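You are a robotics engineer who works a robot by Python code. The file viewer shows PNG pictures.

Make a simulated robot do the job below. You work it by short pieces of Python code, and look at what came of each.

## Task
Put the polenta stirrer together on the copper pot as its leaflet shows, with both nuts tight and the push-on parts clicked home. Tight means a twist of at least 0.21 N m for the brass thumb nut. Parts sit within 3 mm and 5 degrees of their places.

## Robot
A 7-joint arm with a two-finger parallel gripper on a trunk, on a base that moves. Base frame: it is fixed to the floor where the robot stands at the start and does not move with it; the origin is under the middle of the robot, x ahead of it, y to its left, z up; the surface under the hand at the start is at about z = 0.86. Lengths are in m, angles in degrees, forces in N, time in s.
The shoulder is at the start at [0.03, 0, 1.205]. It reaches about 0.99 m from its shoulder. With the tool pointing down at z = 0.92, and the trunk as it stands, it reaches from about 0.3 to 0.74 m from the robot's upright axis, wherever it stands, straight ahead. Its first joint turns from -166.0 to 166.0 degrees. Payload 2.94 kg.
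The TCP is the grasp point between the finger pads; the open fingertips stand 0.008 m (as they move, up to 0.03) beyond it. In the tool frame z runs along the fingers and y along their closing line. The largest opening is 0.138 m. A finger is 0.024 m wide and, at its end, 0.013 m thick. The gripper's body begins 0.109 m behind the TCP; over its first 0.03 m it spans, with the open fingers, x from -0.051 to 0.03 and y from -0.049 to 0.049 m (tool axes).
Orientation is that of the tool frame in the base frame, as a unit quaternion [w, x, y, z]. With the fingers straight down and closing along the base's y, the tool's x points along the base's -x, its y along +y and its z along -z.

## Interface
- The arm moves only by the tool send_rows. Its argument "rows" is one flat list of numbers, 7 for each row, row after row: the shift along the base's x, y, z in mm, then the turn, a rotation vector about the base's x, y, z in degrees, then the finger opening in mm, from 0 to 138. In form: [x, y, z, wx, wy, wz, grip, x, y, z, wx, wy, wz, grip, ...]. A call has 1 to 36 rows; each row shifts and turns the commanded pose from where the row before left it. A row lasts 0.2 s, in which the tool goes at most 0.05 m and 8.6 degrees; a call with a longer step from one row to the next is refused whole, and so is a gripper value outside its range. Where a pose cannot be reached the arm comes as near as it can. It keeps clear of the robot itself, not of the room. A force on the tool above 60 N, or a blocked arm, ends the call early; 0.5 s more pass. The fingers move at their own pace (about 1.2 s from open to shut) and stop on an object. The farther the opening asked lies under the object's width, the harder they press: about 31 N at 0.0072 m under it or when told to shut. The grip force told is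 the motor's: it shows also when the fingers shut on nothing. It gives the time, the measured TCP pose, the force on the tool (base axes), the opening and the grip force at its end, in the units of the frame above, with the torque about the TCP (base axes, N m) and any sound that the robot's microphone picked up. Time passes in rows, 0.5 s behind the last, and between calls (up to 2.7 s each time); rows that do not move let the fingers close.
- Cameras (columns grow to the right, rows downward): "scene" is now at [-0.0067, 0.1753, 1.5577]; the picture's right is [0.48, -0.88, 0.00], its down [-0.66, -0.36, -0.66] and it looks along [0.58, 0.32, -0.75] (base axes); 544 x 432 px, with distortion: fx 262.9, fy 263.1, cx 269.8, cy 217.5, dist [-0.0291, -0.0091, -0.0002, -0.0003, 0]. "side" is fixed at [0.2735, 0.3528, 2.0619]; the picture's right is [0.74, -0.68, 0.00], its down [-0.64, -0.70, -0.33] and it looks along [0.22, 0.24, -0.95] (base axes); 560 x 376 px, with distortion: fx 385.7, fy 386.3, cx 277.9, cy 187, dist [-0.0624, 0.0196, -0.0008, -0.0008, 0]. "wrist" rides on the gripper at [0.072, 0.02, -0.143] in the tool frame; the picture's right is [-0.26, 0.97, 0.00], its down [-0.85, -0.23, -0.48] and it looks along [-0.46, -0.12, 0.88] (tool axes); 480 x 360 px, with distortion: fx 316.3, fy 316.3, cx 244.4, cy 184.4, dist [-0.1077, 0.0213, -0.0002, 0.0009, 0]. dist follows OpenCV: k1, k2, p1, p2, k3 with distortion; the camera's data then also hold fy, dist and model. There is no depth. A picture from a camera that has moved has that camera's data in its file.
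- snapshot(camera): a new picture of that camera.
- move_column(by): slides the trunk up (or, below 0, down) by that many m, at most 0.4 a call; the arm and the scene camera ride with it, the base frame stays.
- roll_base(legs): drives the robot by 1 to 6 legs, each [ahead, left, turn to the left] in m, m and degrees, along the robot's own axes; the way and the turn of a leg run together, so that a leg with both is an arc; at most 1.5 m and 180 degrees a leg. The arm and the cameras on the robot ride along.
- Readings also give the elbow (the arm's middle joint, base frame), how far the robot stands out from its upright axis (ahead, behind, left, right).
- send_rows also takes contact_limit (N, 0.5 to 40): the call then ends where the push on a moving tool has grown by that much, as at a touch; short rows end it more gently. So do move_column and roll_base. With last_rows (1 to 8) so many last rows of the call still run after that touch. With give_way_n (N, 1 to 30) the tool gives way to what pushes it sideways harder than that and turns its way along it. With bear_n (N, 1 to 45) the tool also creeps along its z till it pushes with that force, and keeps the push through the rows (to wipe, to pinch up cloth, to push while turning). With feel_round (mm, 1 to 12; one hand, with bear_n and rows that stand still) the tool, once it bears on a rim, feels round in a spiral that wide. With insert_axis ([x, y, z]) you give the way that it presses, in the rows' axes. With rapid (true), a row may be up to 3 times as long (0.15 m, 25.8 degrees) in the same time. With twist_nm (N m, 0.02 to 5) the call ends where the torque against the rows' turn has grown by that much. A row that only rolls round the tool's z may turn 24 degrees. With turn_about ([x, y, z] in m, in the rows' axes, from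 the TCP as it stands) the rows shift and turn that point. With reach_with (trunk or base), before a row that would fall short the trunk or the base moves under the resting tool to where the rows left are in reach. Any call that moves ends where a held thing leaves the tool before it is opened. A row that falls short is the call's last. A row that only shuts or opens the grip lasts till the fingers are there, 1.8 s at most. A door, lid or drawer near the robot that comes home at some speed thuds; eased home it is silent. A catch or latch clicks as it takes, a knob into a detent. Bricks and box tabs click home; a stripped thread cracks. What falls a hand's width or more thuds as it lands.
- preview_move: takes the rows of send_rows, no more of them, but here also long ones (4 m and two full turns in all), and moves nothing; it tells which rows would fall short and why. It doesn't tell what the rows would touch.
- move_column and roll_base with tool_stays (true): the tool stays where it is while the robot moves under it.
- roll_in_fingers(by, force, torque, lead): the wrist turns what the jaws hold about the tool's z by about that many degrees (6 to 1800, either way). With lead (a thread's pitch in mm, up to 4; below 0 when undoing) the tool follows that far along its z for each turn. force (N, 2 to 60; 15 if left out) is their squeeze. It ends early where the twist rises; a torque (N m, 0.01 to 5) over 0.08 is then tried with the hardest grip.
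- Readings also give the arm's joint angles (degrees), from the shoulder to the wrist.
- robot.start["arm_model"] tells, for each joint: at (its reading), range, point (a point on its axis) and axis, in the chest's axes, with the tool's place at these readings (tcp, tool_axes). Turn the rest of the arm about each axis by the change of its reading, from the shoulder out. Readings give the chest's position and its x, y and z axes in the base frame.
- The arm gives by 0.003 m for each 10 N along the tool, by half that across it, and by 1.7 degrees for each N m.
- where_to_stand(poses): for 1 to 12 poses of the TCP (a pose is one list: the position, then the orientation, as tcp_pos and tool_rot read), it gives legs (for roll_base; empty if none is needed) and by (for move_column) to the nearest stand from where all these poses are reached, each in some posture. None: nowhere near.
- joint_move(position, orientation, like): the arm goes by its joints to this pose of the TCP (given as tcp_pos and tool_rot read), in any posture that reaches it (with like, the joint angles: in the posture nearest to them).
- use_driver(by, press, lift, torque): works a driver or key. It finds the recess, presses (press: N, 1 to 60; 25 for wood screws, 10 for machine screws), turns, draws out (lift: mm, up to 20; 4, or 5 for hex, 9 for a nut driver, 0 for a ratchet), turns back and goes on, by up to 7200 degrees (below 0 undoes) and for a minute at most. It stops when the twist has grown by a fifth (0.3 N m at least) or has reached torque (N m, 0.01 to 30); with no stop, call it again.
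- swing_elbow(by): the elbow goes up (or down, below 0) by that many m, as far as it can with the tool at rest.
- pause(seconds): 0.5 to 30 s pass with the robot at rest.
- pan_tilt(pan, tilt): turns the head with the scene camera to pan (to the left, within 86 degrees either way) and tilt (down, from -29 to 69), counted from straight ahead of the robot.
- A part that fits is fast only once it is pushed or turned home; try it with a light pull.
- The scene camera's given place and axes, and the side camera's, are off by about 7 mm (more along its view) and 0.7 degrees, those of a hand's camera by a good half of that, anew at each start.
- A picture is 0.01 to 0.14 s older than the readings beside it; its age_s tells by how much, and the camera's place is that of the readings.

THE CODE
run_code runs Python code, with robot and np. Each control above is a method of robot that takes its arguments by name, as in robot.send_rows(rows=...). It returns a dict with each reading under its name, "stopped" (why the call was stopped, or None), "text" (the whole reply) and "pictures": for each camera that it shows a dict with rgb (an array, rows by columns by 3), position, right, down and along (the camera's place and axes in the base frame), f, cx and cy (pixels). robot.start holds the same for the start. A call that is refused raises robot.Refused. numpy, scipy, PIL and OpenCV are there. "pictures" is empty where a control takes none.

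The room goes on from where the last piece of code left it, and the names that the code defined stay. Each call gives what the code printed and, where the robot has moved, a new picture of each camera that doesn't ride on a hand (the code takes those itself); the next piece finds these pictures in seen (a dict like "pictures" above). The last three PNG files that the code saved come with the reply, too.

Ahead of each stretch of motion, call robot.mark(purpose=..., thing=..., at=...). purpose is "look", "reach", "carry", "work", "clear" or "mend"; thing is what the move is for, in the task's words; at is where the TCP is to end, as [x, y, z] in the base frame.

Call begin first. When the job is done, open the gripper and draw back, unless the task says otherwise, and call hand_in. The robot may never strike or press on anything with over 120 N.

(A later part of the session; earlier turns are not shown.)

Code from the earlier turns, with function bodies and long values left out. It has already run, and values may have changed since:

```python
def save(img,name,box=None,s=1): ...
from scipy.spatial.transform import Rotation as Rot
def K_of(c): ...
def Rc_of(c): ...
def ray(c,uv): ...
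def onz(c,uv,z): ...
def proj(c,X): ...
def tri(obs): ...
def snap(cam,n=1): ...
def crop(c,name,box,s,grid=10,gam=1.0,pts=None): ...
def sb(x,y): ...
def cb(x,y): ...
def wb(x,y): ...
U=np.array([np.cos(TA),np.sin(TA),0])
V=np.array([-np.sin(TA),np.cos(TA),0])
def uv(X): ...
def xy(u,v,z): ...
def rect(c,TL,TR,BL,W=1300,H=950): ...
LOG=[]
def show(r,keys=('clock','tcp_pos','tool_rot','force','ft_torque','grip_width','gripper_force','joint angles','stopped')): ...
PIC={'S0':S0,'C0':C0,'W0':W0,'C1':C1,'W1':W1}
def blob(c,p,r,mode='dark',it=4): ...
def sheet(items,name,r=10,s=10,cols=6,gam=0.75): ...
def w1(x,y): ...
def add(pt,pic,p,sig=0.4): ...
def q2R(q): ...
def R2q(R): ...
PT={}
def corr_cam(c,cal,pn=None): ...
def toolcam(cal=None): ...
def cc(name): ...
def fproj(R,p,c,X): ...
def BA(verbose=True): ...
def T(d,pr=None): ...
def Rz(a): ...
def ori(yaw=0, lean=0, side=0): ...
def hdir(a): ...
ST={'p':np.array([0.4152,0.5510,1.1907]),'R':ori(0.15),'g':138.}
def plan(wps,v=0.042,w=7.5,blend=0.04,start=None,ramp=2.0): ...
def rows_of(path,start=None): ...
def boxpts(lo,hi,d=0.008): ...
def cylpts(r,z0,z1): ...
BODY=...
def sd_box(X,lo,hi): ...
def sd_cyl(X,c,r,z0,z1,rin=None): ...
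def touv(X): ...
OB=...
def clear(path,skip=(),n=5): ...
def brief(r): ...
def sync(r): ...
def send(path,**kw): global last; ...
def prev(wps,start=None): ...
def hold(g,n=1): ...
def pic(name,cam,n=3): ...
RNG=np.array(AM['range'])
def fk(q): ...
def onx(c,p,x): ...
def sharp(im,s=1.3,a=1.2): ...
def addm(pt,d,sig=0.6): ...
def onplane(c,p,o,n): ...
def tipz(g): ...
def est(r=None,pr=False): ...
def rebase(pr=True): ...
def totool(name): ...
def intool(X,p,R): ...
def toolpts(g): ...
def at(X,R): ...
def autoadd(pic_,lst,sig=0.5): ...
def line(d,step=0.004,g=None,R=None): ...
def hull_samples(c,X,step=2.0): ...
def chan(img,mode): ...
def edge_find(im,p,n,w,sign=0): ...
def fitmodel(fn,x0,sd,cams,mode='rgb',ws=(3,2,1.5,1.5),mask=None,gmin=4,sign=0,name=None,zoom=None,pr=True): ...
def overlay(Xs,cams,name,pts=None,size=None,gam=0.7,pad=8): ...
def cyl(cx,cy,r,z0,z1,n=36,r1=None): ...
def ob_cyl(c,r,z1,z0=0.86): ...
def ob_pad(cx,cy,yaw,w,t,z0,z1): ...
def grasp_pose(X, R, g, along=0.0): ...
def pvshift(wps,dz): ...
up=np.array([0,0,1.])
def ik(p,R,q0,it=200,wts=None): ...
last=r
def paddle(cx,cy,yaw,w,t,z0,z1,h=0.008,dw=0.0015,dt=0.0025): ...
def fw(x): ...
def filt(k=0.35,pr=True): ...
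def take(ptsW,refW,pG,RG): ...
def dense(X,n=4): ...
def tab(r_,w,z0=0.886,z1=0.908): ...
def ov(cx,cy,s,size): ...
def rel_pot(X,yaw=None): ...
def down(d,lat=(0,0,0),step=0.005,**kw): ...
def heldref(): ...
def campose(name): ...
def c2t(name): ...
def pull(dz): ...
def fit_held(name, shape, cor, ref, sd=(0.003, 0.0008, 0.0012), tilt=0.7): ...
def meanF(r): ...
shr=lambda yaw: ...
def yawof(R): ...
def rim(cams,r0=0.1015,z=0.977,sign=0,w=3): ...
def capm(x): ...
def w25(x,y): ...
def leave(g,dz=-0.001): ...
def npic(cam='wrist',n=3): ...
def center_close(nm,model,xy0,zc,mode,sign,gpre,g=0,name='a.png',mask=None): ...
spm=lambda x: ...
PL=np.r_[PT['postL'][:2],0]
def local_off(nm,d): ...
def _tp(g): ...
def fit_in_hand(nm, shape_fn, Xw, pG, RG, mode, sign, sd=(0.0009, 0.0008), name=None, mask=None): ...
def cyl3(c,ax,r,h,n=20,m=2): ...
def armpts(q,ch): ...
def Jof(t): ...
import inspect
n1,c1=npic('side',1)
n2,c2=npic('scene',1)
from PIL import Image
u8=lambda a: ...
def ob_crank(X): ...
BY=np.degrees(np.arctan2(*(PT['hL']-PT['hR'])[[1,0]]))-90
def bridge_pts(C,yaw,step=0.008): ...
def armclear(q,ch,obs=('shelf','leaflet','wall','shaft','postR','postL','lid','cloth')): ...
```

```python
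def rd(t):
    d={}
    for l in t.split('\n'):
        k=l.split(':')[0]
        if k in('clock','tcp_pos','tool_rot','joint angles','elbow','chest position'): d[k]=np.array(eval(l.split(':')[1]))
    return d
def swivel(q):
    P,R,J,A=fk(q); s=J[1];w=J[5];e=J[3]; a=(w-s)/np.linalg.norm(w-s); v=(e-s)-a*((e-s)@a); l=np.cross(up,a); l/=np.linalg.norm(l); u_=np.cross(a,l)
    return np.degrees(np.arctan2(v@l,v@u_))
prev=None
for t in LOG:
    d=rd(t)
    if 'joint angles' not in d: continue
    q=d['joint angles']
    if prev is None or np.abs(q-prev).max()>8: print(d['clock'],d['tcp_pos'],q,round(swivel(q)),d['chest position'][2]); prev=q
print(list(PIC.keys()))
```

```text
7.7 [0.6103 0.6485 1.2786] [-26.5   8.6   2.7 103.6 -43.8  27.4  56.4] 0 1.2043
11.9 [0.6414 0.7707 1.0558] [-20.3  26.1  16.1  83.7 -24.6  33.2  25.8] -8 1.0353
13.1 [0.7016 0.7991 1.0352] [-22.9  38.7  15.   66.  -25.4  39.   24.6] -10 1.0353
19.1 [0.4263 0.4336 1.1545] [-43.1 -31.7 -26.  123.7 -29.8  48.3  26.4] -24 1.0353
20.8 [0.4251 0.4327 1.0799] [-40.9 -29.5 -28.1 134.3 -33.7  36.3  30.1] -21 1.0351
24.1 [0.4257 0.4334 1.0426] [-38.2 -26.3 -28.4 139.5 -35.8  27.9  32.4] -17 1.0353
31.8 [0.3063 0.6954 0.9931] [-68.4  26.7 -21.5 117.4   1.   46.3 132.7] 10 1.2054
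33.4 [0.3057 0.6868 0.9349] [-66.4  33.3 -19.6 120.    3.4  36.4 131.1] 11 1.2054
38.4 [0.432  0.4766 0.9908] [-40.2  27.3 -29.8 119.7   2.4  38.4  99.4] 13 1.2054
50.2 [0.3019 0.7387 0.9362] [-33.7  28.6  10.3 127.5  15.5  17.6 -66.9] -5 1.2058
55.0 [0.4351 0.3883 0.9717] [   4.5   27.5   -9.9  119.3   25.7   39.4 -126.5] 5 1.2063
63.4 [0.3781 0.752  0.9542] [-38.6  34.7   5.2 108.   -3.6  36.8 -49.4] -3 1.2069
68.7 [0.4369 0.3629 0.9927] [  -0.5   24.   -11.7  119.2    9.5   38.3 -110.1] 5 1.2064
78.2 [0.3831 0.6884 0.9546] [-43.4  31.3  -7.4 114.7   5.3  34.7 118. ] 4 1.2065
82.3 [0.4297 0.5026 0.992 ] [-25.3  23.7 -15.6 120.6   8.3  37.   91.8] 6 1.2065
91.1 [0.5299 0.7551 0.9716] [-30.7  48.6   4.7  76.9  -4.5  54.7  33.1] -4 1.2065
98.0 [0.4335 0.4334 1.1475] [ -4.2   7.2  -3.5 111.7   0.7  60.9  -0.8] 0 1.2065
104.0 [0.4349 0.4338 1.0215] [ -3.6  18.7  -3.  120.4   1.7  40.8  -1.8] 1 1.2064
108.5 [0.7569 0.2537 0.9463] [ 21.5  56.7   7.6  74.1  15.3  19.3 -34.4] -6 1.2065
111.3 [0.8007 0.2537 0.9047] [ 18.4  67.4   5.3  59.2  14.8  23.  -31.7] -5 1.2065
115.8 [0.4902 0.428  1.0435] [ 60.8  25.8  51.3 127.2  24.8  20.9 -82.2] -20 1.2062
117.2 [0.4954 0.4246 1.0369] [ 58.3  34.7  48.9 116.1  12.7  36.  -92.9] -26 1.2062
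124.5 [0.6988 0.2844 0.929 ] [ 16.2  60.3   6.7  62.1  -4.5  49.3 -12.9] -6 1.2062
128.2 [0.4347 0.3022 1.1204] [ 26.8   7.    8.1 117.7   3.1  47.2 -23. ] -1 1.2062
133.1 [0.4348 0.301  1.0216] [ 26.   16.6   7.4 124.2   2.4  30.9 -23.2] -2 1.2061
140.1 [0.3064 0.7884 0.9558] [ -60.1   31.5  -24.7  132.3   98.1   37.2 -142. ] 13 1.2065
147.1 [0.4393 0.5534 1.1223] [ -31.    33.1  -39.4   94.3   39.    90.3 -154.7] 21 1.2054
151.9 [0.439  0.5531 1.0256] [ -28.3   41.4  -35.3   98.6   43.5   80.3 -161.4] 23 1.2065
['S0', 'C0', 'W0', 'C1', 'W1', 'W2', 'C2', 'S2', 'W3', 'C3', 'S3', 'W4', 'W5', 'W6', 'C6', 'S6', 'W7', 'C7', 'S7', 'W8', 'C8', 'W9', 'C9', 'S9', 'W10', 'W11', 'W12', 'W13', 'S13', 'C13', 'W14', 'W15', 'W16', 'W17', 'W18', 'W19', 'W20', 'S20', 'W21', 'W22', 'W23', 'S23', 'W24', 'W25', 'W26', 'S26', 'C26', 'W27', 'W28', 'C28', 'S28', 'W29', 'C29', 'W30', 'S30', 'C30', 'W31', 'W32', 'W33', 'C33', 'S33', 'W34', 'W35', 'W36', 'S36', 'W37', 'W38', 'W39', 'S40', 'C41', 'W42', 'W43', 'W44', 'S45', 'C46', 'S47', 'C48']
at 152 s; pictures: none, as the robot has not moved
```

```python
for k in PIC:
    if k[0]=='W':
        c=cc(k); q=proj(c,PT['hR'])[0]; d=(PT['hR']-c['position'])@np.array(c['along'])
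        q2=proj(c,PT['hL'])[0]
        if d>0 and ((0<q[0]<480 and 0<q[1]<360) or (0<q2[0]<480 and 0<q2[1]<360)): print(k,np.round(q),np.round(q2),round(d,3))
ims=[u8(PIC[k]['rgb']) for k in('W2','W3','W31','W36')]
g=lambda a:(255*(a/255.)**0.6).astype(np.uint8)
Image.fromarray(g(np.vstack([np.hstack(ims[:2]),np.hstack(ims[2:])]))).resize((1440,1080),Image.LANCZOS).save('a.png')
```

```text
W0 [453. 237.] [589. 194.] 0.562
W1 [234. 284.] [367. 247.] 0.615
W3 [-145.  115.] [117.  86.] 0.274
W4 [-281.   93.] [73. 61.] 0.214
W5 [-274.   93.] [76. 60.] 0.215
W6 [248. 122.] [388.  81.] 0.594
W7 [258. 158.] [405. 118.] 0.568
W8 [261. 177.] [414. 138.] 0.552
W18 [-81. 225.] [ 78. 337.] 0.289
W19 [-103.  248.] [ 71. 357.] 0.266
W26 [ 46. 362.] [232. 333.] 0.392
W28 [289. 283.] [438. 242.] 0.556
W29 [300. 345.] [484. 298.] 0.445
W33 [119. 188.] [274. 203.] 0.445
W34 [ 36. 171.] [198. 218.] 0.367
W35 [ 36. 182.] [200. 226.] 0.361
W36 [445. 196.] [877.  86.] 0.233
W37 [447. 196.] [876.  89.] 0.234
W38 [355. 243.] [504. 202.] 0.543
at 152 s; pictures: a.png
```

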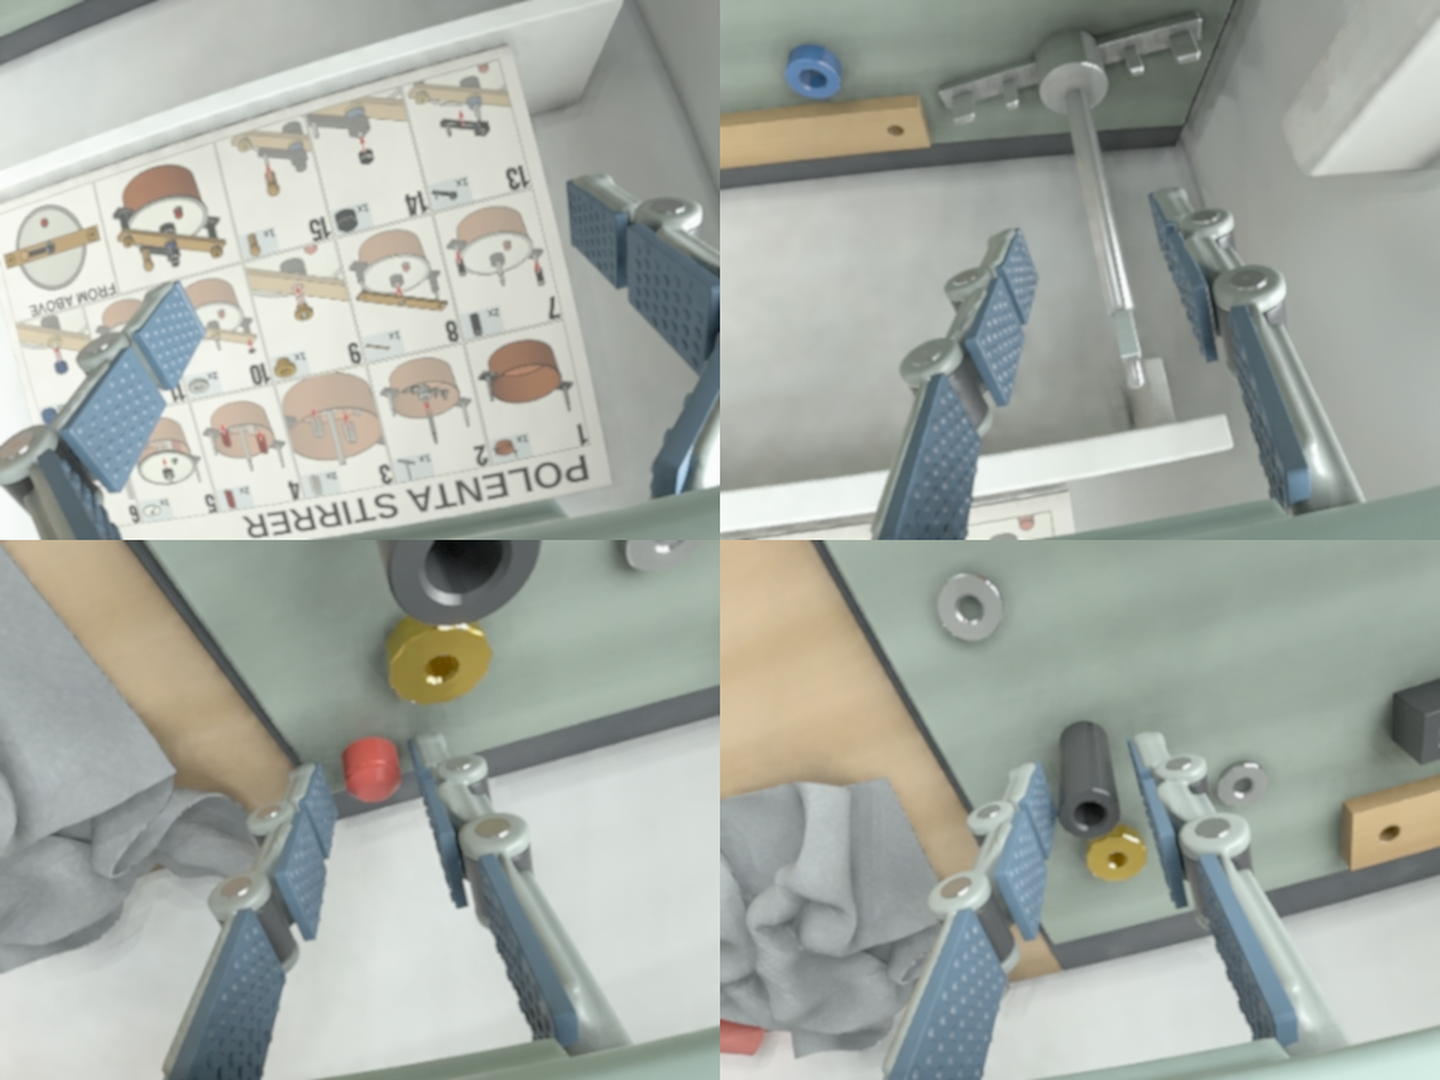

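```python
def edges(nm,col,r0,r1):
    im=PIC[nm]['rgb'].astype(float).mean(2)[:,col-2:col+3].mean(1); d=np.gradient(im); s=d[r0:r1]
    def pk(i): 
        a,b,c_=d[i-1],d[i],d[i+1]; return i+0.5*(a-c_)/(a-2*b+c_)
    return pk(r0+np.argmin(s)),pk(r0+np.argmax(s))
for nm,col,r0,r1 in[('W36',260,245,295),('W36',400,220,262),('W31',400,105,150),('W31',460,90,135),('W3',200,85,118),('W3',280,75,110),('W3',40,106,135)]:
    a,b=edges(nm,col,r0,r1); c=cc(nm); A=onz(c,(col,a),0.872); B=onz(c,(col,b),0.872)
    d=ray(c,(col,b)); o=np.array(c['position']); zs=[(o+d*(uu-o@U)/(d@U))[2] for uu in(A@U,A@U+0.006,A@U+0.012)]
    print(nm,col,round(a,1),round(b,1),'inner u',np.round(uv(A),4),'outer on mat',np.round(uv(B),4),'z if rim',np.round(zs,4),'elev',round(np.degrees(np.arctan2(-d[2],d@U)),1))
for nm in('S47','S0'):
    c=cc(nm)
    for px in[(405,205),(300,115)]:
        pass
crop(c1,'a.png',(370,170,460,250),10,10,0.55)
```

```text
W36 260 260.0 279.8 inner u [0.8523 0.1991 0.872 ] outer on mat [0.8809 0.1907 0.872 ] z if rim [0.8933 0.8888 0.8843] elev 36.6
W36 400 223.9 244.7 inner u [0.8526 0.3264 0.872 ] outer on mat [0.881  0.3262 0.872 ] z if rim [0.8931 0.8886 0.8842] elev 36.6
W31 400 117.7 138.2 inner u [0.8524 0.279  0.872 ] outer on mat [0.8764 0.2824 0.872 ] z if rim [0.8861 0.8825 0.879 ] elev 30.4
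W31 460 101.0 121.8 inner u [0.8525 0.3167 0.872 ] outer on mat [0.8766 0.3239 0.872 ] z if rim [0.8862 0.8826 0.8791] elev 30.4
W3 200 90.3 105.4 inner u [0.8538 0.7071 0.872 ] outer on mat [0.8822 0.7064 0.872 ] z if rim [0.8937 0.8892 0.8846] elev 37.4
W3 280 84.5 99.1 inner u [0.8539 0.8044 0.872 ] outer on mat [0.8828 0.8104 0.872 ] z if rim [0.894  0.8895 0.8849] elev 37.3
W3 40 107.3 121.5 inner u [0.8559 0.5245 0.872 ] outer on mat [0.8817 0.5125 0.872 ] z if rim [0.8917 0.8871 0.8825] elev 37.4
at 152 s; pictures: a.png
```

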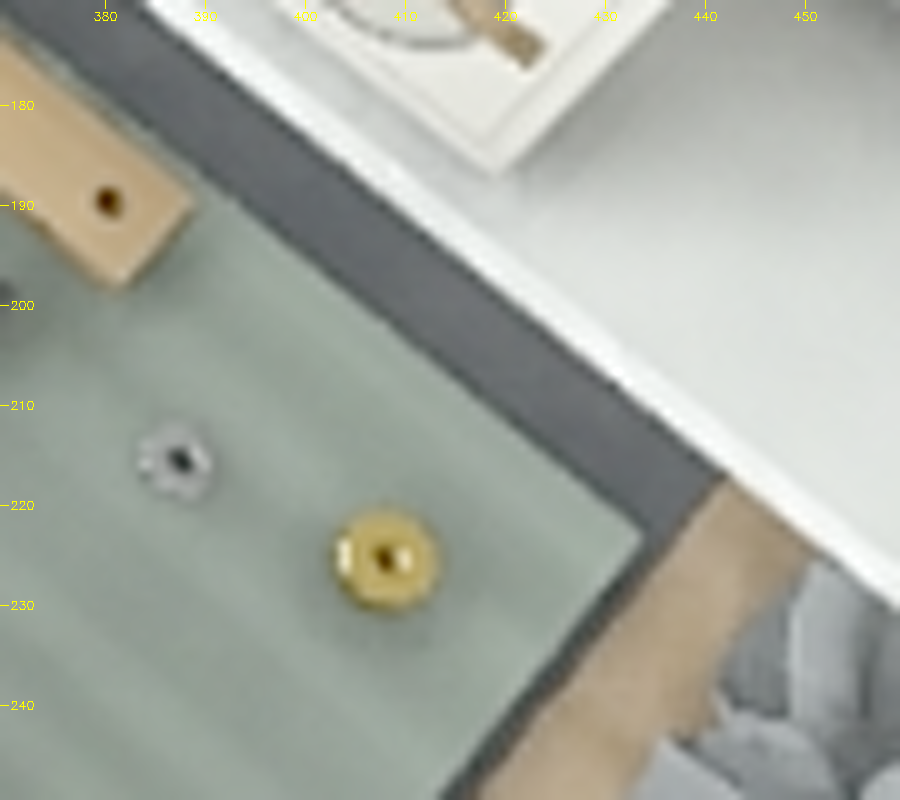

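```python
OB['wall']=lambda X:np.minimum(0.894-X@U,0.845-X@V)
def dik(path,q,ch,sub=3):
    q=np.array(q,float); out=[]
    for p,R,g in path:
        for it in range(12):
            P,Q,J,A=fk(q); e=np.r_[p-ch-P,0.2*Rot.from_matrix(R@Q.T).as_rotvec()]
            if np.linalg.norm(e)<1e-5: break
            Jm=np.vstack([np.cross(A,P-J).T,0.2*A.T]); dq=Jm.T@np.linalg.solve(Jm@Jm.T+2e-5*np.eye(6),e); dq*=min(1,0.05/np.abs(dq).max()); q=np.clip(q+np.degrees(dq),RNG[:,0],RNG[:,1])
        out.append((q.copy(),np.linalg.norm(e)))
    return out
def armpath(path,q,ch,pr=True):
    o=dik(path,q,ch); best={}
    for i,(qq,e) in enumerate(o):
        for k,X in armpts(qq,ch).items():
            for ob in('shelf','leaflet','wall','shaft','postR','postL','lid','cloth','sill'):
                d=OB[ob](X).min()
                if d<best.get((k,ob),(9,))[0]: best[(k,ob)]=(d,i)
    if pr: print('  arm',[(k,round(float(v[0])*1e3,1),v[1]) for k,v in sorted(best.items(),key=lambda a:a[1][0])[:4]],'maxerr',round(max(e for _,e in o),4),'q',np.round(o[-1][0]),'sw',round(swivel(o[-1][0])))
    return o[-1][0]
UB,VB=uv(PT['hC'])[:2]
def GP(du,dv,dz,dl,lean=65,g=56):
    R=ori(BY-90-dl,-lean); return grasp_pose(xy(UB+du,VB-0.013+dv,0.885+dz),R,50),R,g
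ch0=np.array([0.0005,0.4274,1.2065]); BX=0.10; ch1=ch0+[BX,0,0]
ST['g']=0; rebase()
p0,rel,s1=leave(36,0)
pre=GP(-0.07,0.0,0.10,22,62); preA=(pre[0]-[BX,0,0],pre[1],56)
wps=[(p0+[0,0,0.035],ST['R'],38,0.01,0.03),(p0+[0.015,0.0,0.10],ori(115,25),50,0.04),(np.array([0.53,0.56,1.14]),ori(20,0,20),56,0.05),(np.array([0.58,0.54,1.09]),ori(-70,-40,8),56,0.05),preA]
path1=plan(wps,start=s1,w=8.2); print(len(path1),preA[0],clear(path1))
q0=np.array(last['joint angles']); q1=armpath(path1,q0,ch0)
s2={'p':pre[0],'R':pre[1],'g':56}
print('ride',clear([(preA[0]+[x,0,0],pre[1],56) for x in np.linspace(0,BX+0.01,12)]),[armclear(q1,ch0+[x,0,0]) for x in(0,0.05,0.11)])
for dl in(5,7,9):
    path2=plan([GP(-0.005,0,0.048,19)+(0.02,0.025),GP(0,0,0.018,dl+1)+(0.01,0.015),GP(0,0,0,dl)+(0,0.012)],start=s2)
    print(dl,len(path2),clear(path2)); q2=armpath(path2,q1,ch1)
```

```text
est [0.4395 0.5533 1.0256] vs cmd [ 0.5  0.2 -0. ] [ 0.01  0.02 -0.02] cam-tcp [ 1.   0.4 -0.1]
34 [0.5983 0.5119 0.9991] [('spL2', 6.9, 'fing', 0), ('postL', 11.7, 'fing', 2), ('redcap', 17.3, 'body', 33), ('lid', 18.7, 'body', 33), ('pot', 24.0, 'fing', 0)]
  arm [(('wjoint', 'postR'), 67.0, 33), (('fore', 'postR'), 75.8, 33), (('fore', 'shaft'), 95.7, 33), (('wjoint', 'lid'), 107.4, 33)] maxerr 0.0 q [-15.  62. -45.  97. 101.  95.  35.] sw 39
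ride [('redcap', 17.3, 'body', 0), ('lid', 18.7, 'body', 0), ('shelf', 20.5, 'cam', 11), ('pot', 28.2, 'body', 0), ('leaflet', 34.5, 'cam', 11)] [{'wjoint': (np.float64(67.0), 'postR'), 'fore': (np.float64(75.8), 'postR'), 'elbow': (np.float64(197.9), 'shaft')}, {'wjoint': (np.float64(110.9), 'postR'), 'fore': (np.float64(108.7), 'postR'), 'elbow': (np.float64(187.7), 'shaft')}, {'wjoint': (np.float64(58.1), 'shelf'), 'fore': (np.float64(87.5), 'shelf'), 'elbow': (np.float64(189.3), 'shaft')}]
5 10 [('leaflet', -11.2, 'cam', 3), ('shelf', -8.4, 'cam', 3), ('mat', 2.4, 'fing', 9), ('crank', 3.7, 'fing', 9), ('wall', 27.3, 'fing', 9)]
  arm [(('fore', 'shelf'), 3.3, 6), (('wjoint', 'shelf'), 6.6, 5), (('elbow', 'shaft'), 25.5, 9), (('fore', 'leaflet'), 27.1, 6)] maxerr 0.0 q [  1.  91. -39.  40. 100.  99.  50.] sw 41
7 10 [('leaflet', -10.6, 'cam', 3), ('shelf', -8.1, 'cam', 3), ('mat', 2.4, 'fing', 9), ('crank', 3.1, 'fing', 9), ('wall', 28.5, 'fing', 9)]
  arm [(('fore', 'shelf'), 6.1, 6), (('wjoint', 'shelf'), 9.2, 5), (('fore', 'leaflet'), 24.5, 6), (('elbow', 'shaft'), 28.4, 9)] maxerr 0.0 q [ -0.  89. -39.  45. 101.  98.  48.] sw 41
9 10 [('leaflet', -10.4, 'cam', 3), ('shelf', -8.2, 'cam', 3), ('mat', 2.4, 'fing', 9), ('crank', 2.9, 'fing', 9), ('wall', 29.8, 'fing', 9)]
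  arm [(('fore', 'shelf'), 8.3, 6), (('wjoint', 'shelf'), 12.7, 5), (('fore', 'leaflet'), 30.2, 6), (('elbow', 'shaft'), 35.4, 9)] maxerr 0.0 q [ -2.  88. -38.  50. 102.  97.  46.] sw 40
at 152 s; pictures: none, as the robot has not moved
```

```python
GO=0.022
def GP(du,dv,dz,dl,side=0,lean=65,g=54):
    R=ori(BY-90-dl,-lean,side); return grasp_pose(xy(UB+du,VB-GO+dv,0.885+dz),R,50),R,g
def ik_sw(p,R,q0,ch,sw):
    q,e=ik(p-ch,R,q0)
    for it in range(60):
        P,Q,J,A=fk(q); Jm=np.vstack([np.cross(A,P-J).T,0.2*A.T]); n=np.linalg.svd(Jm)[2][-1]
        s0=swivel(q); d=(swivel(q+n*0.5)-s0)/0.5
        if abs(s0-sw)<0.5 or abs(d)<1e-3: break
        q=q+n*np.clip((sw-s0)/d,-4,4); q=dik([(p,R,0)],q,ch)[0][0]
    return q,e
for dl in(7,):
  for lean in(65,67):
    p,R,g=GP(0,0,0,dl,0,lean); print(lean,clear([(p,R,g)],n=6))
    for bx,by in((0.08,0),(0.10,0),(0.06,-0.1),(0.08,-0.1)):
        ch=ch0+[bx,by,0]
        s=''
        for sw in(0,20,40):
            q,e=ik_sw(p,R,[5,85,-20,40,85,95,50],ch,sw); a=armclear(q,ch); s+=' | sw%d J4 %d '%(sw,q[3])+' '.join('%s:%s %.0f'%(k[0],v[1],v[0]) for k,v in a.items())
        print(bx,by,s)
```

```text
65 [('mat', 2.3, 'fing', 0), ('crank', 3.5, 'fing', 0), ('wash2', 28.5, 'body', 0), ('wall', 29.5, 'fing', 0), ('shelf', 35.6, 'wrist', 0), ('nutR', 46.1, 'body', 0)]
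0.08 0  | sw0 J4 30 w:shelf 37 f:shelf 25 e:shaft 37 | sw20 J4 30 w:shelf 37 f:shelf 24 e:shaft 33 | sw40 J4 30 w:shelf 37 f:shelf 26 e:shaft 35
0.1 0  | sw0 J4 43 w:shelf 37 f:shelf 16 e:shaft 72 | sw20 J4 43 w:shelf 38 f:shelf 16 e:shaft 50 | sw40 J4 43 w:shelf 38 f:shelf 19 e:shaft 30
0.06 -0.1  | sw0 J4 27 w:shelf 37 f:shelf 28 e:postR 45 | sw20 J4 27 w:shelf 37 f:shelf 29 e:postR 43 | sw40 J4 27 w:shelf 37 f:shelf 30 e:postR 26
0.08 -0.1  | sw0 J4 42 w:shelf 37 f:shelf 18 e:postR 89 | sw20 J4 42 w:shelf 37 f:shelf 18 e:shaft 82 | sw40 J4 42 w:shelf 37 f:shelf 22 e:postR 70
67 [('mat', 2.1, 'fing', 0), ('crank', 2.6, 'fing', 0), ('wash2', 23.1, 'body', 0), ('wall', 29.6, 'fing', 0), ('nutR', 39.2, 'body', 0), ('shelf', 45.9, 'wrist', 0)]
0.08 0  | sw0 J4 26 w:cloth 45 f:shelf 34 e:shaft 33 | sw20 J4 26 w:cloth 45 f:shelf 34 e:shaft 36 | sw40 J4 26 w:cloth 45 f:shelf 36 e:shaft 40
0.1 0  | sw0 J4 41 w:cloth 45 f:shelf 25 e:shaft 64 | sw20 J4 41 w:cloth 45 f:shelf 24 e:shaft 44 | sw40 J4 41 w:cloth 45 f:shelf 27 e:shaft 27
0.06 -0.1  | sw0 J4 24 w:cloth 45 f:shelf 37 e:postR 30 | sw20 J4 24 w:cloth 45 f:shelf 37 e:postR 29 | sw40 J4 24 w:cloth 45 f:shelf 40 e:postR 13
0.08 -0.1  | sw0 J4 40 w:cloth 45 f:shelf 26 e:postR 79 | sw20 J4 40 w:cloth 45 f:shelf 27 e:postR 74 | sw40 J4 40 w:cloth 45 f:shelf 30 e:postR 59
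at 152 s; pictures: none, as the robot has not moved
```

```python
def GP(du,dv,dz,dl,side=0,lean=66,g=52):
    R=ori(BY-90-dl,-lean,side); return grasp_pose(xy(UB+du,VB-GO+dv,0.8852+dz),R,50),R,g
for dl in(4,6):
    p,R,g=GP(0,0,0,dl); Y=toolpts(g)['fing']@R.T+p; d=ob_crank(Y); i=d.argmin(); print(dl,d[i],touv(Y)[i])
BX=0.09; ch1=ch0+[BX,0,0]; DL=5.5
pre=GP(-0.055,0.0,0.075,14,24,64); preA=(pre[0]-[BX,0,0],pre[1],52)
wps=[(p0+[0,0,0.035],ST['R'],38,0.01,0.03),(p0+[0.015,0.0,0.10],ori(115,25),50,0.04),(np.array([0.53,0.56,1.14]),ori(20,0,20),52,0.05),(np.array([0.60,0.53,1.08]),ori(-70,-42,24),52,0.05),preA]
path1=plan(wps,start=s1,w=8.2); print(len(path1),preA[0],clear(path1))
q1=armpath(path1,q0,ch0)
s2={'p':pre[0],'R':pre[1],'g':52}
print('ride',clear([(preA[0]+[x,0,0],pre[1],52) for x in np.linspace(0,BX+0.01,12)]),[armclear(q1,ch0+[x,0,0]) for x in(0,0.05,0.10)])
path2=plan([GP(-0.003,0,0.042,10,20)+(0.015,0.025),GP(0,0,0.018,DL+1,6)+(0.01,0.015),GP(0,0,0,DL)+(0,0.012)],start=s2,w=5)
print(len(path2),clear(path2)); q2=armpath(path2,q1,ch1)
# retreat
p,R,g=GP(0,0,0,DL); Cb=xy(UB,VB-GO,0.8855)+hdir(BY+90-DL)*GO
take(bridge_pts(Cb,BY-DL),Cb,p,R)
path3=plan([GP(0,0,0.014,DL,2,g=36)+(0.008,0.012),GP(-0.004,0,0.045,DL+3,18,g=36)+(0.015,0.025),GP(-0.07,0,0.09,DL+3,18,g=36)+(0.03,0.04),GP(-0.2,-0.02,0.22,DL,8,g=36)],start={'p':p,'R':R,'g':36},w=5)
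print(len(path3),clear(path3,skip=('mat',),n=7)); q3=armpath(path3,q2,ch1)
HELD={'pts':None}
```

```text
4 0.005388184760983991 [0.7677 0.4285 0.8879]
6 0.004369354681175976 [0.7678 0.434  0.8862]
31 [0.6223 0.5038 0.9722] [('lid', 6.8, 'body', 30), ('spL2', 6.9, 'fing', 0), ('pot', 11.0, 'body', 30), ('postL', 11.6, 'fing', 2), ('redcap', 28.2, 'body', 30)]
  arm [(('fore', 'postR'), 49.4, 30), (('wjoint', 'postR'), 53.0, 30), (('wjoint', 'lid'), 74.8, 30), (('fore', 'shaft'), 82.5, 30)] maxerr 0.0 q [-10.  67. -38.  92. 105.  94.   7.] sw 36
ride [('lid', 6.8, 'body', 0), ('pot', 11.0, 'body', 0), ('crank', 23.2, 'fing', 11), ('redcap', 28.2, 'body', 0), ('shelf', 42.3, 'body', 11)] [{'wjoint': (np.float64(53.0), 'postR'), 'fore': (np.float64(49.4), 'postR'), 'elbow': (np.float64(163.3), 'shaft')}, {'wjoint': (np.float64(95.9), 'lid'), 'fore': (np.float64(92.9), 'postR'), 'elbow': (np.float64(155.7), 'shaft')}, {'wjoint': (np.float64(67.2), 'shelf'), 'fore': (np.float64(83.0), 'shelf'), 'elbow': (np.float64(158.5), 'shaft')}]
9 [('mat', 2.3, 'fing', 8), ('crank', 4.6, 'fing', 8), ('shelf', 11.2, 'cam', 3), ('wash2', 25.6, 'body', 8), ('wall', 29.6, 'fing', 8)]
  arm [(('fore', 'shelf'), 14.0, 5), (('wjoint', 'shelf'), 19.0, 4), (('elbow', 'shaft'), 28.4, 7), (('fore', 'leaflet'), 43.5, 4)] maxerr 0.0 q [  5.  94. -35.  31.  98.  98.  54.] sw 37
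13 [('shelf', 1.5, 'cam', 5), ('crank', 10.4, 'fing', 0), ('wash2', 28.1, 'body', 0), ('blue', 28.6, 'held', 0), ('wall', 33.6, 'held', 3), ('leaflet', 41.1, 'cam', 6), ('nutR', 45.2, 'body', 0)]
  arm [(('fore', 'shelf'), 12.6, 3), (('wjoint', 'shelf'), 14.7, 3), (('elbow', 'shaft'), 29.0, 0), (('fore', 'leaflet'), 36.7, 3)] maxerr 0.0 q [-12.  48. -51. 106.  79. 110.  17.] sw 35
at 152 s; pictures: none, as the robot has not moved
```

```python
pre=GP(-0.05,0.0,0.10,14,28,64); preA=(pre[0]-[BX,0,0],pre[1],52)
wps=[(p0+[0,0,0.035],ST['R'],38,0.01,0.03),(p0+[0.015,0.0,0.10],ori(115,25),50,0.04),(np.array([0.53,0.56,1.14]),ori(20,0,20),52,0.05),(np.array([0.60,0.53,1.085]),ori(-70,-42,26),52,0.05),preA]
path1=plan(wps,start=s1,w=8.2); c=clear(path1); print(len(path1),preA[0],c)
q1=armpath(path1,q0,ch0)
s2={'p':pre[0],'R':pre[1],'g':52}
c2_=clear([(preA[0]+[x,0,0],pre[1],52) for x in np.linspace(0,BX+0.01,12)]); print('ride',c2_,[armclear(q1,ch0+[x,0,0]) for x in(0,0.05,0.10)])
path2=plan([GP(-0.018,0,0.052,11,25)+(0.015,0.03),GP(-0.002,0,0.032,9,16)+(0.01,0.02),GP(0,0,0.014,DL+1,4)+(0.01,0.015),GP(0,0,0,DL)+(0,0.012)],start=s2,w=5)
print(len(path2),clear(path2)); q2=armpath(path2,q1,ch1)
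full=rel+path1
pv=robot.preview_move(rows=rows_of(full)); print(pv['text'][:400])
if c[0][1]>5 and c2_[0][1]>15 and 'every row is in reach' in pv['text'] and len(full)<=36:
    robot.mark(purpose='clear',thing='left spacer',at=list(p0+[0,0,0.035]))
    r=send(full[:6])
    if not r['stopped']:
        robot.mark(purpose='reach',thing='wooden bridge',at=list(GP(0,0,0,DL)[0]))
        r=send(full[6:])
        print(r['text'][-500:]); print(armclear(np.array(r['joint angles']),ch0),swivel(r['joint angles']))
```

```text
31 [0.6265 0.5043 0.9968] [('spL2', 6.9, 'fing', 0), ('postL', 11.6, 'fing', 2), ('lid', 19.3, 'body', 30), ('pot', 23.7, 'body', 30), ('shaft', 36.3, 'body', 0)]
  arm [(('fore', 'postR'), 59.7, 30), (('wjoint', 'postR'), 63.0, 30), (('wjoint', 'lid'), 90.5, 30), (('fore', 'shaft'), 93.1, 30)] maxerr 0.0 q [-10.  64. -39.  94. 106.  94.   5.] sw 35
ride [('lid', 19.3, 'body', 0), ('pot', 23.7, 'body', 0), ('shelf', 25.9, 'body', 11), ('redcap', 38.4, 'body', 0), ('crank', 43.9, 'fing', 11)] [{'wjoint': (np.float64(63.0), 'postR'), 'fore': (np.float64(59.7), 'postR'), 'elbow': (np.float64(181.9), 'shaft')}, {'wjoint': (np.float64(102.9), 'postR'), 'fore': (np.float64(100.1), 'postR'), 'elbow': (np.float64(173.4), 'shaft')}, {'wjoint': (np.float64(64.2), 'shelf'), 'fore': (np.float64(87.1), 'shelf'), 'elbow': (np.float64(175.2), 'shaft')}]
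10 [('mat', 2.3, 'fing', 9), ('crank', 4.6, 'fing', 9), ('shelf', 10.0, 'cam', 3), ('wash2', 25.6, 'body', 9), ('wall', 29.6, 'fing', 9)]
  arm [(('fore', 'shelf'), 16.2, 6), (('wjoint', 'shelf'), 20.9, 5), (('elbow', 'shaft'), 28.4, 8), (('fore', 'leaflet'), 45.9, 6)] maxerr 0.0 q [  5.  94. -35.  31.  98.  98.  54.] sw 37
every row is in reach
t 153.8 tcp [0.4609, 0.554, 1.1192] err [-1.4 -0.2 -0.3] [ 0.15 -0.08  0.04] F [-0.4, -1.2, -0.1] M [0.02, 0.02, -0.02] w 0.0497 0.1 J [-36.6, 28.0, -43.7, 100.8, 41.4, 77.4, -136.7] stop None
    ["joints allow a turn about the tool's z of: [330.0, -40.0]"]
t 159.3 tcp [0.6246, 0.5049, 0.9946] err [-1.9  0.6 -2.2] [ 0.18 -0.29 -0.14] F [0.3, -0.7, 0.1] M [-0.04, 0.0, 0.0] w 0.0519 0.0 J [-10.2, 63.5, -38.4, 94.2, 105.6, 93.6, 4.1] stop None
    ["joints allow a turn about the tool's z of: [170.0, -180.0]"]
, -0.7, 0.1]
ft_torque: [-0.04, 0.0, 0.0]
grip_width: 0.0519
gripper_force: 0.0
joint angles: [-10.2, 63.5, -38.4, 94.2, 105.6, 93.6, 4.1]
elbow: [0.3599, 0.4633, 1.3433]
joints allow a turn about the tool's z of: [170.0, -180.0]
trunk travel left (down, up): [-0.426, 0.027]
robot x, y, heading: [0.0029, 0.4257, -0.1]
stands out: [0.672, 0.283, 0.283, 0.283]
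chest position: [0.0005, 0.4274, 1.206]
chest axes: [[1.0, -0.0031, 0.0], [0.0031, 1.0, 0.0], [0.0, 0.0, 1.0]]
head pan, tilt: [-6.1, 48.0]
{'wjoint': (np.float64(61.5), 'postR'), 'fore': (np.float64(57.8), 'postR'), 'elbow': (np.float64(183.1), 'shaft')} 34.54889608180592
at 159 s; pictures: scene, side
```

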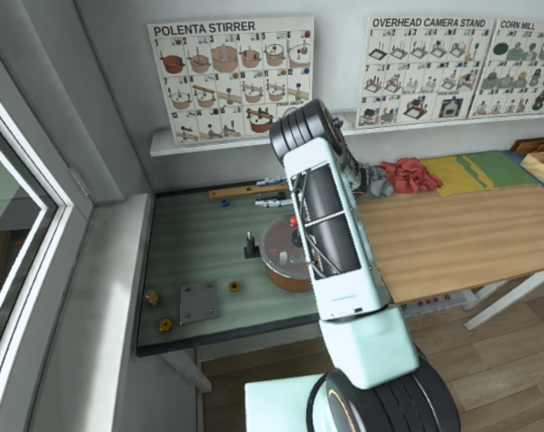

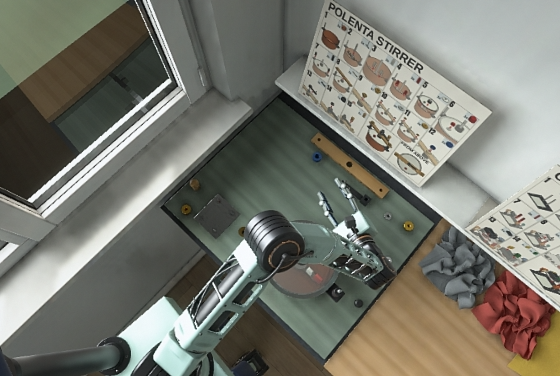

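```python
r=robot.roll_base(legs=[[BX,0,0]]); last=r; LOG.append(r['text']); print(r['text'])
rebase()
nm,c=npic()
print(nm,ST['p'],pre[0])
q1=np.array(r['joint angles']); ch1=rd(r['text'])['chest position']
overlay([bridge_pts(PT['hC'],BY,0.4),cyl(*PT['hC'][:2],0.010,0.8855,0.8855),cyl(*PT['hL'][:2],0.0053,0.8855,0.8855),cyl(*PT['crankP'][:2],0.004,0.884,0.913)],[c],'a.png',pad=20,size=900)
Image.fromarray(u8(c['rgb'])).resize((960,720),Image.LANCZOS).save('b.png')
```

```text
clock: 160.7
tcp_pos: [0.7155, 0.5042, 0.9953]
tool_rot: [-0.176, 0.544, 0.63, 0.526]
force: [0.0, 0.0, 0.4]
ft_torque: [-0.01, 0.0, 0.01]
grip_width: 0.0519
gripper_force: 0.1
joint angles: [-10.3, 63.4, -38.6, 94.3, 105.5, 93.5, 4.1]
elbow: [0.4511, 0.4643, 1.3443]
trunk travel left (down, up): [-0.426, 0.028]
robot x, y, heading: [0.0893, 0.43, -0.4]
stands out: [0.672, 0.283, 0.283, 0.283]
chest position: [0.0894, 0.4276, 1.2061]
chest axes: [[1.0, -0.0051, -0.0003], [0.0051, 1.0, 0.0], [0.0003, 0.0, 1.0]]
head pan, tilt: [-6.1, 48.0]
  est [0.715  0.5041 0.9962] vs cmd [88.5 -0.2 -0.6] [ 0.07 -0.14 -0.07] cam-tcp [-1.1 -0.2  1.8]
W49 [0.715  0.5041 0.9962] [0.7165 0.5043 0.9968]
at 161 s; pictures: scene, side, a.png, b.png
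```

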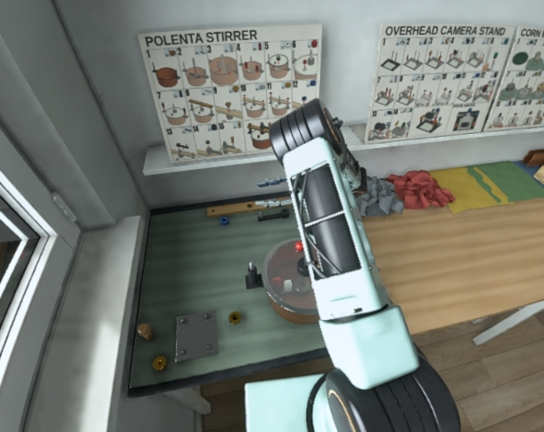

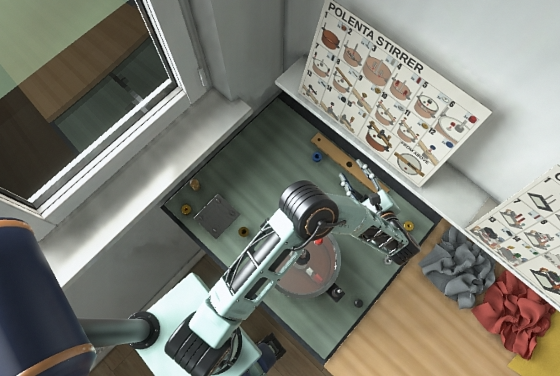

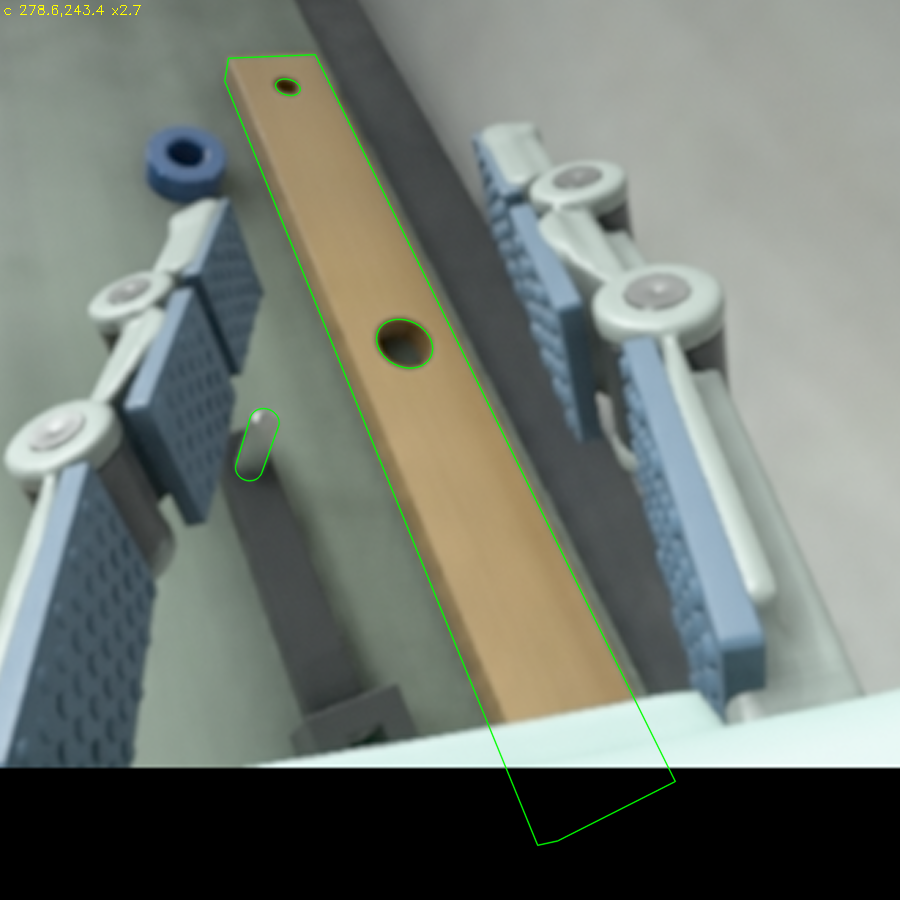

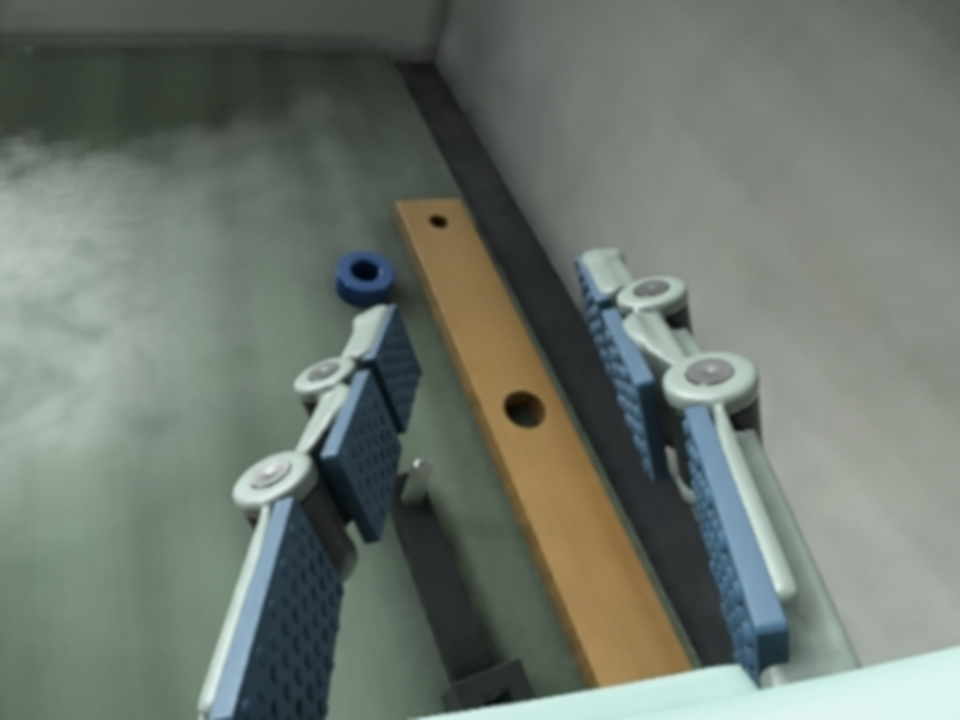

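```python
def bbox(cx,cy,zt,yaw,w=0.038,L=0.304,t=0.012):
    return np.array([[a*w/2,b*L/2,-c*t] for a in(-1,1) for b in(-1,1) for c in(0,1)])@Rz(yaw).T+[cx,cy,zt]
def bmodel(x):
    cx,cy,yaw,w,L,t,rc,re=x; zt=0.8855; e=hdir(yaw+90)*0.1318
    return [bbox(cx,cy,zt,yaw,w,L,t),cyl(cx,cy,rc,zt,zt)[:36],cyl(cx+e[0],cy+e[1],re,zt,zt)[:36]]
def chan2(rgb): return rgb[...,0]-rgb[...,2]
x=fitmodel(bmodel,[*PT['hC'][:2],BY,0.039,0.304,0.012,0.010,0.0052],[.002,.002,.5,.002,.004,.001,.001,.001],[c],'rgb',mask=lambda ci,pi,p,X:p[1]<330,name='a.png',zoom=1000)
path2=plan([GP(-0.018,0,0.052,11,25)+(0.015,0.03),GP(-0.002,0,0.032,9,16)+(0.01,0.02),GP(0,0,0.014,DL+1,4)+(0.008,0.015),GP(0,0,0.006,DL)+(0,0.012)],w=5)
cl=clear(path2); print(len(path2),cl); q2=armpath(path2,q1,ch1)
pv=robot.preview_move(rows=rows_of(path2)); print(pv['text'][:400])
```

```text
fit [0.7749, 0.5564, 4.5653, 0.0408, 0.3041, 0.0108, 0.0101, 0.0049] n 311 mad px 0.05
10 [('crank', 7.4, 'fing', 2), ('mat', 8.3, 'fing', 9), ('shelf', 10.9, 'cam', 3), ('wall', 29.6, 'fing', 9), ('wash2', 31.2, 'body', 9)]
  arm [(('fore', 'shelf'), 16.5, 6), (('wjoint', 'shelf'), 21.5, 5), (('elbow', 'shaft'), 30.0, 8), (('wjoint', 'wall'), 48.1, 9)] maxerr 0.0 q [  5.  93. -35.  32.  98.  98.  54.] sw 37
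every row is in reach
at 161 s; pictures: scene, side, a.png
```

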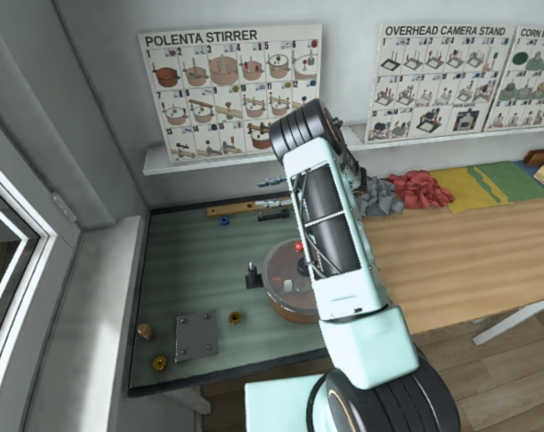

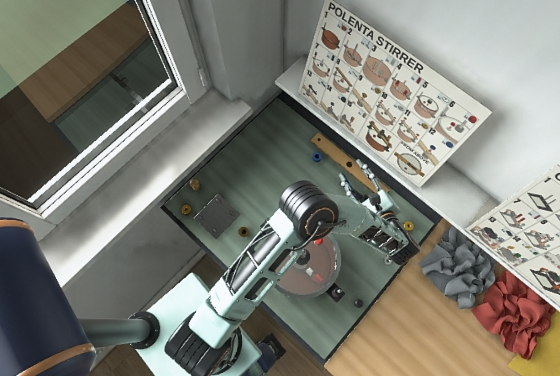

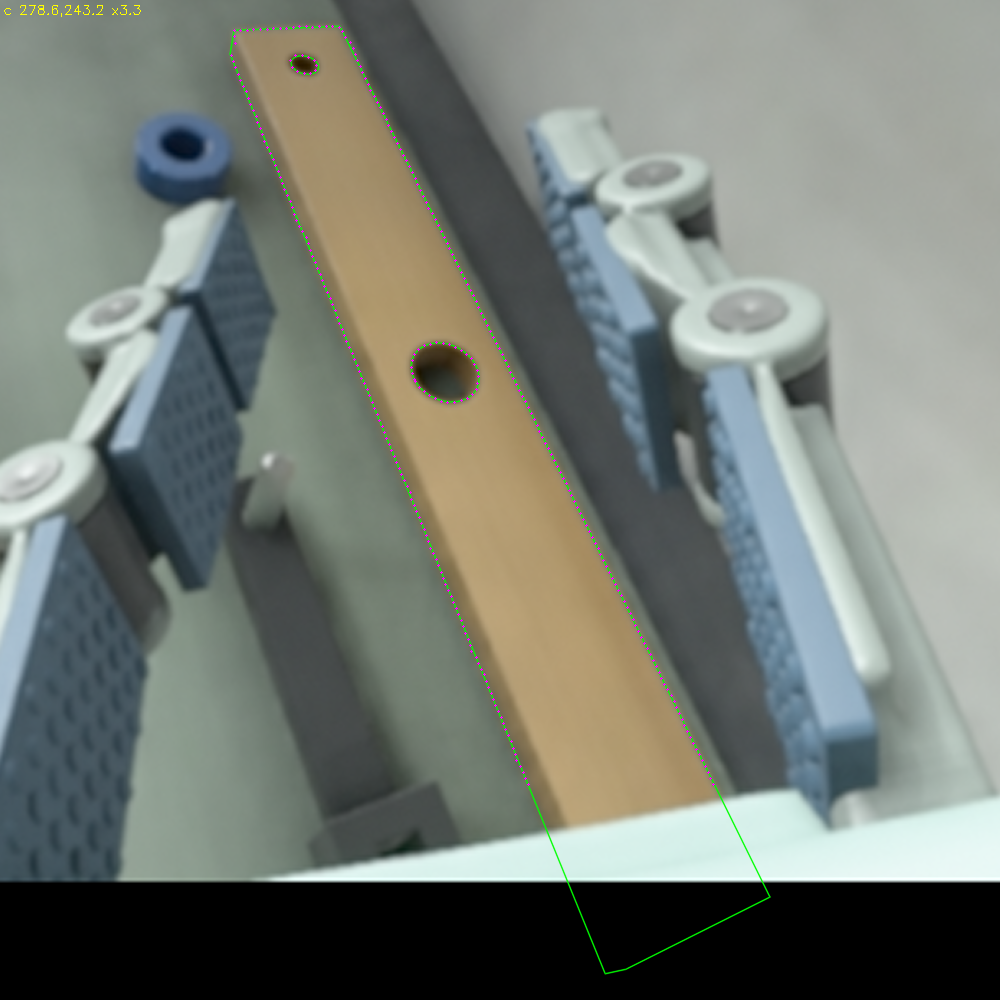

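```python
r=send(path2+[path2[-1]],contact_limit=10)
filt(0.3)
nm,c=npic(); print(nm)
x=fitmodel(lambda x:bmodel(np.r_[x,0.0404,0.304,0.0115,0.0101,0.005]),[*PT['hC'][:2],BY],[.002,.002,.5],[c],'rgb',mask=lambda ci,pi,p,X:(X@V>VB-0.012),name='a.png',zoom=900)
p,R=c2t(nm); tipc=p+R[:,2]*0.03; print('tip centre uv',uv(tipc),'bridge',uv(np.r_[x[:2],0.8855]),'yaw',yawof(R)+90)
print(armclear(np.array(r['joint angles']),ch1))
Image.fromarray(u8(c['rgb'])).resize((960,720),Image.LANCZOS).save('b.png')
```

```text
t 165.8 tcp [0.7759, 0.5058, 0.9016] err [-0.4 -1.  -1.8] [-0.2  -0.23 -0.01] F [0.1, 0.3, 0.5] M [0.03, 0.0, -0.01] w 0.0519 0.1 J [5.0, 92.1, -32.9, 33.7, 95.4, 97.2, 52.5] stop None
    ["joints allow a turn about the tool's z of: [120.0, -220.0]"]
  est [0.7755 0.5065 0.902 ] vs cmd [-0.8 -0.3 -1.4] [-0.21 -0.21 -0.06] cam-tcp [-0.8  1.4  0.8]
W50
fit [0.7753, 0.5553, 4.7216] n 290 mad px 0.5
tip centre uv [0.8181 0.467  0.8901] bridge [0.8194 0.4878 0.8855] yaw -0.9282504289847395
{'wjoint': (np.float64(36.0), 'shelf'), 'fore': (np.float64(19.6), 'shelf'), 'elbow': (np.float64(29.0), 'shaft')}
at 166 s; pictures: scene, side, a.png, b.png
```

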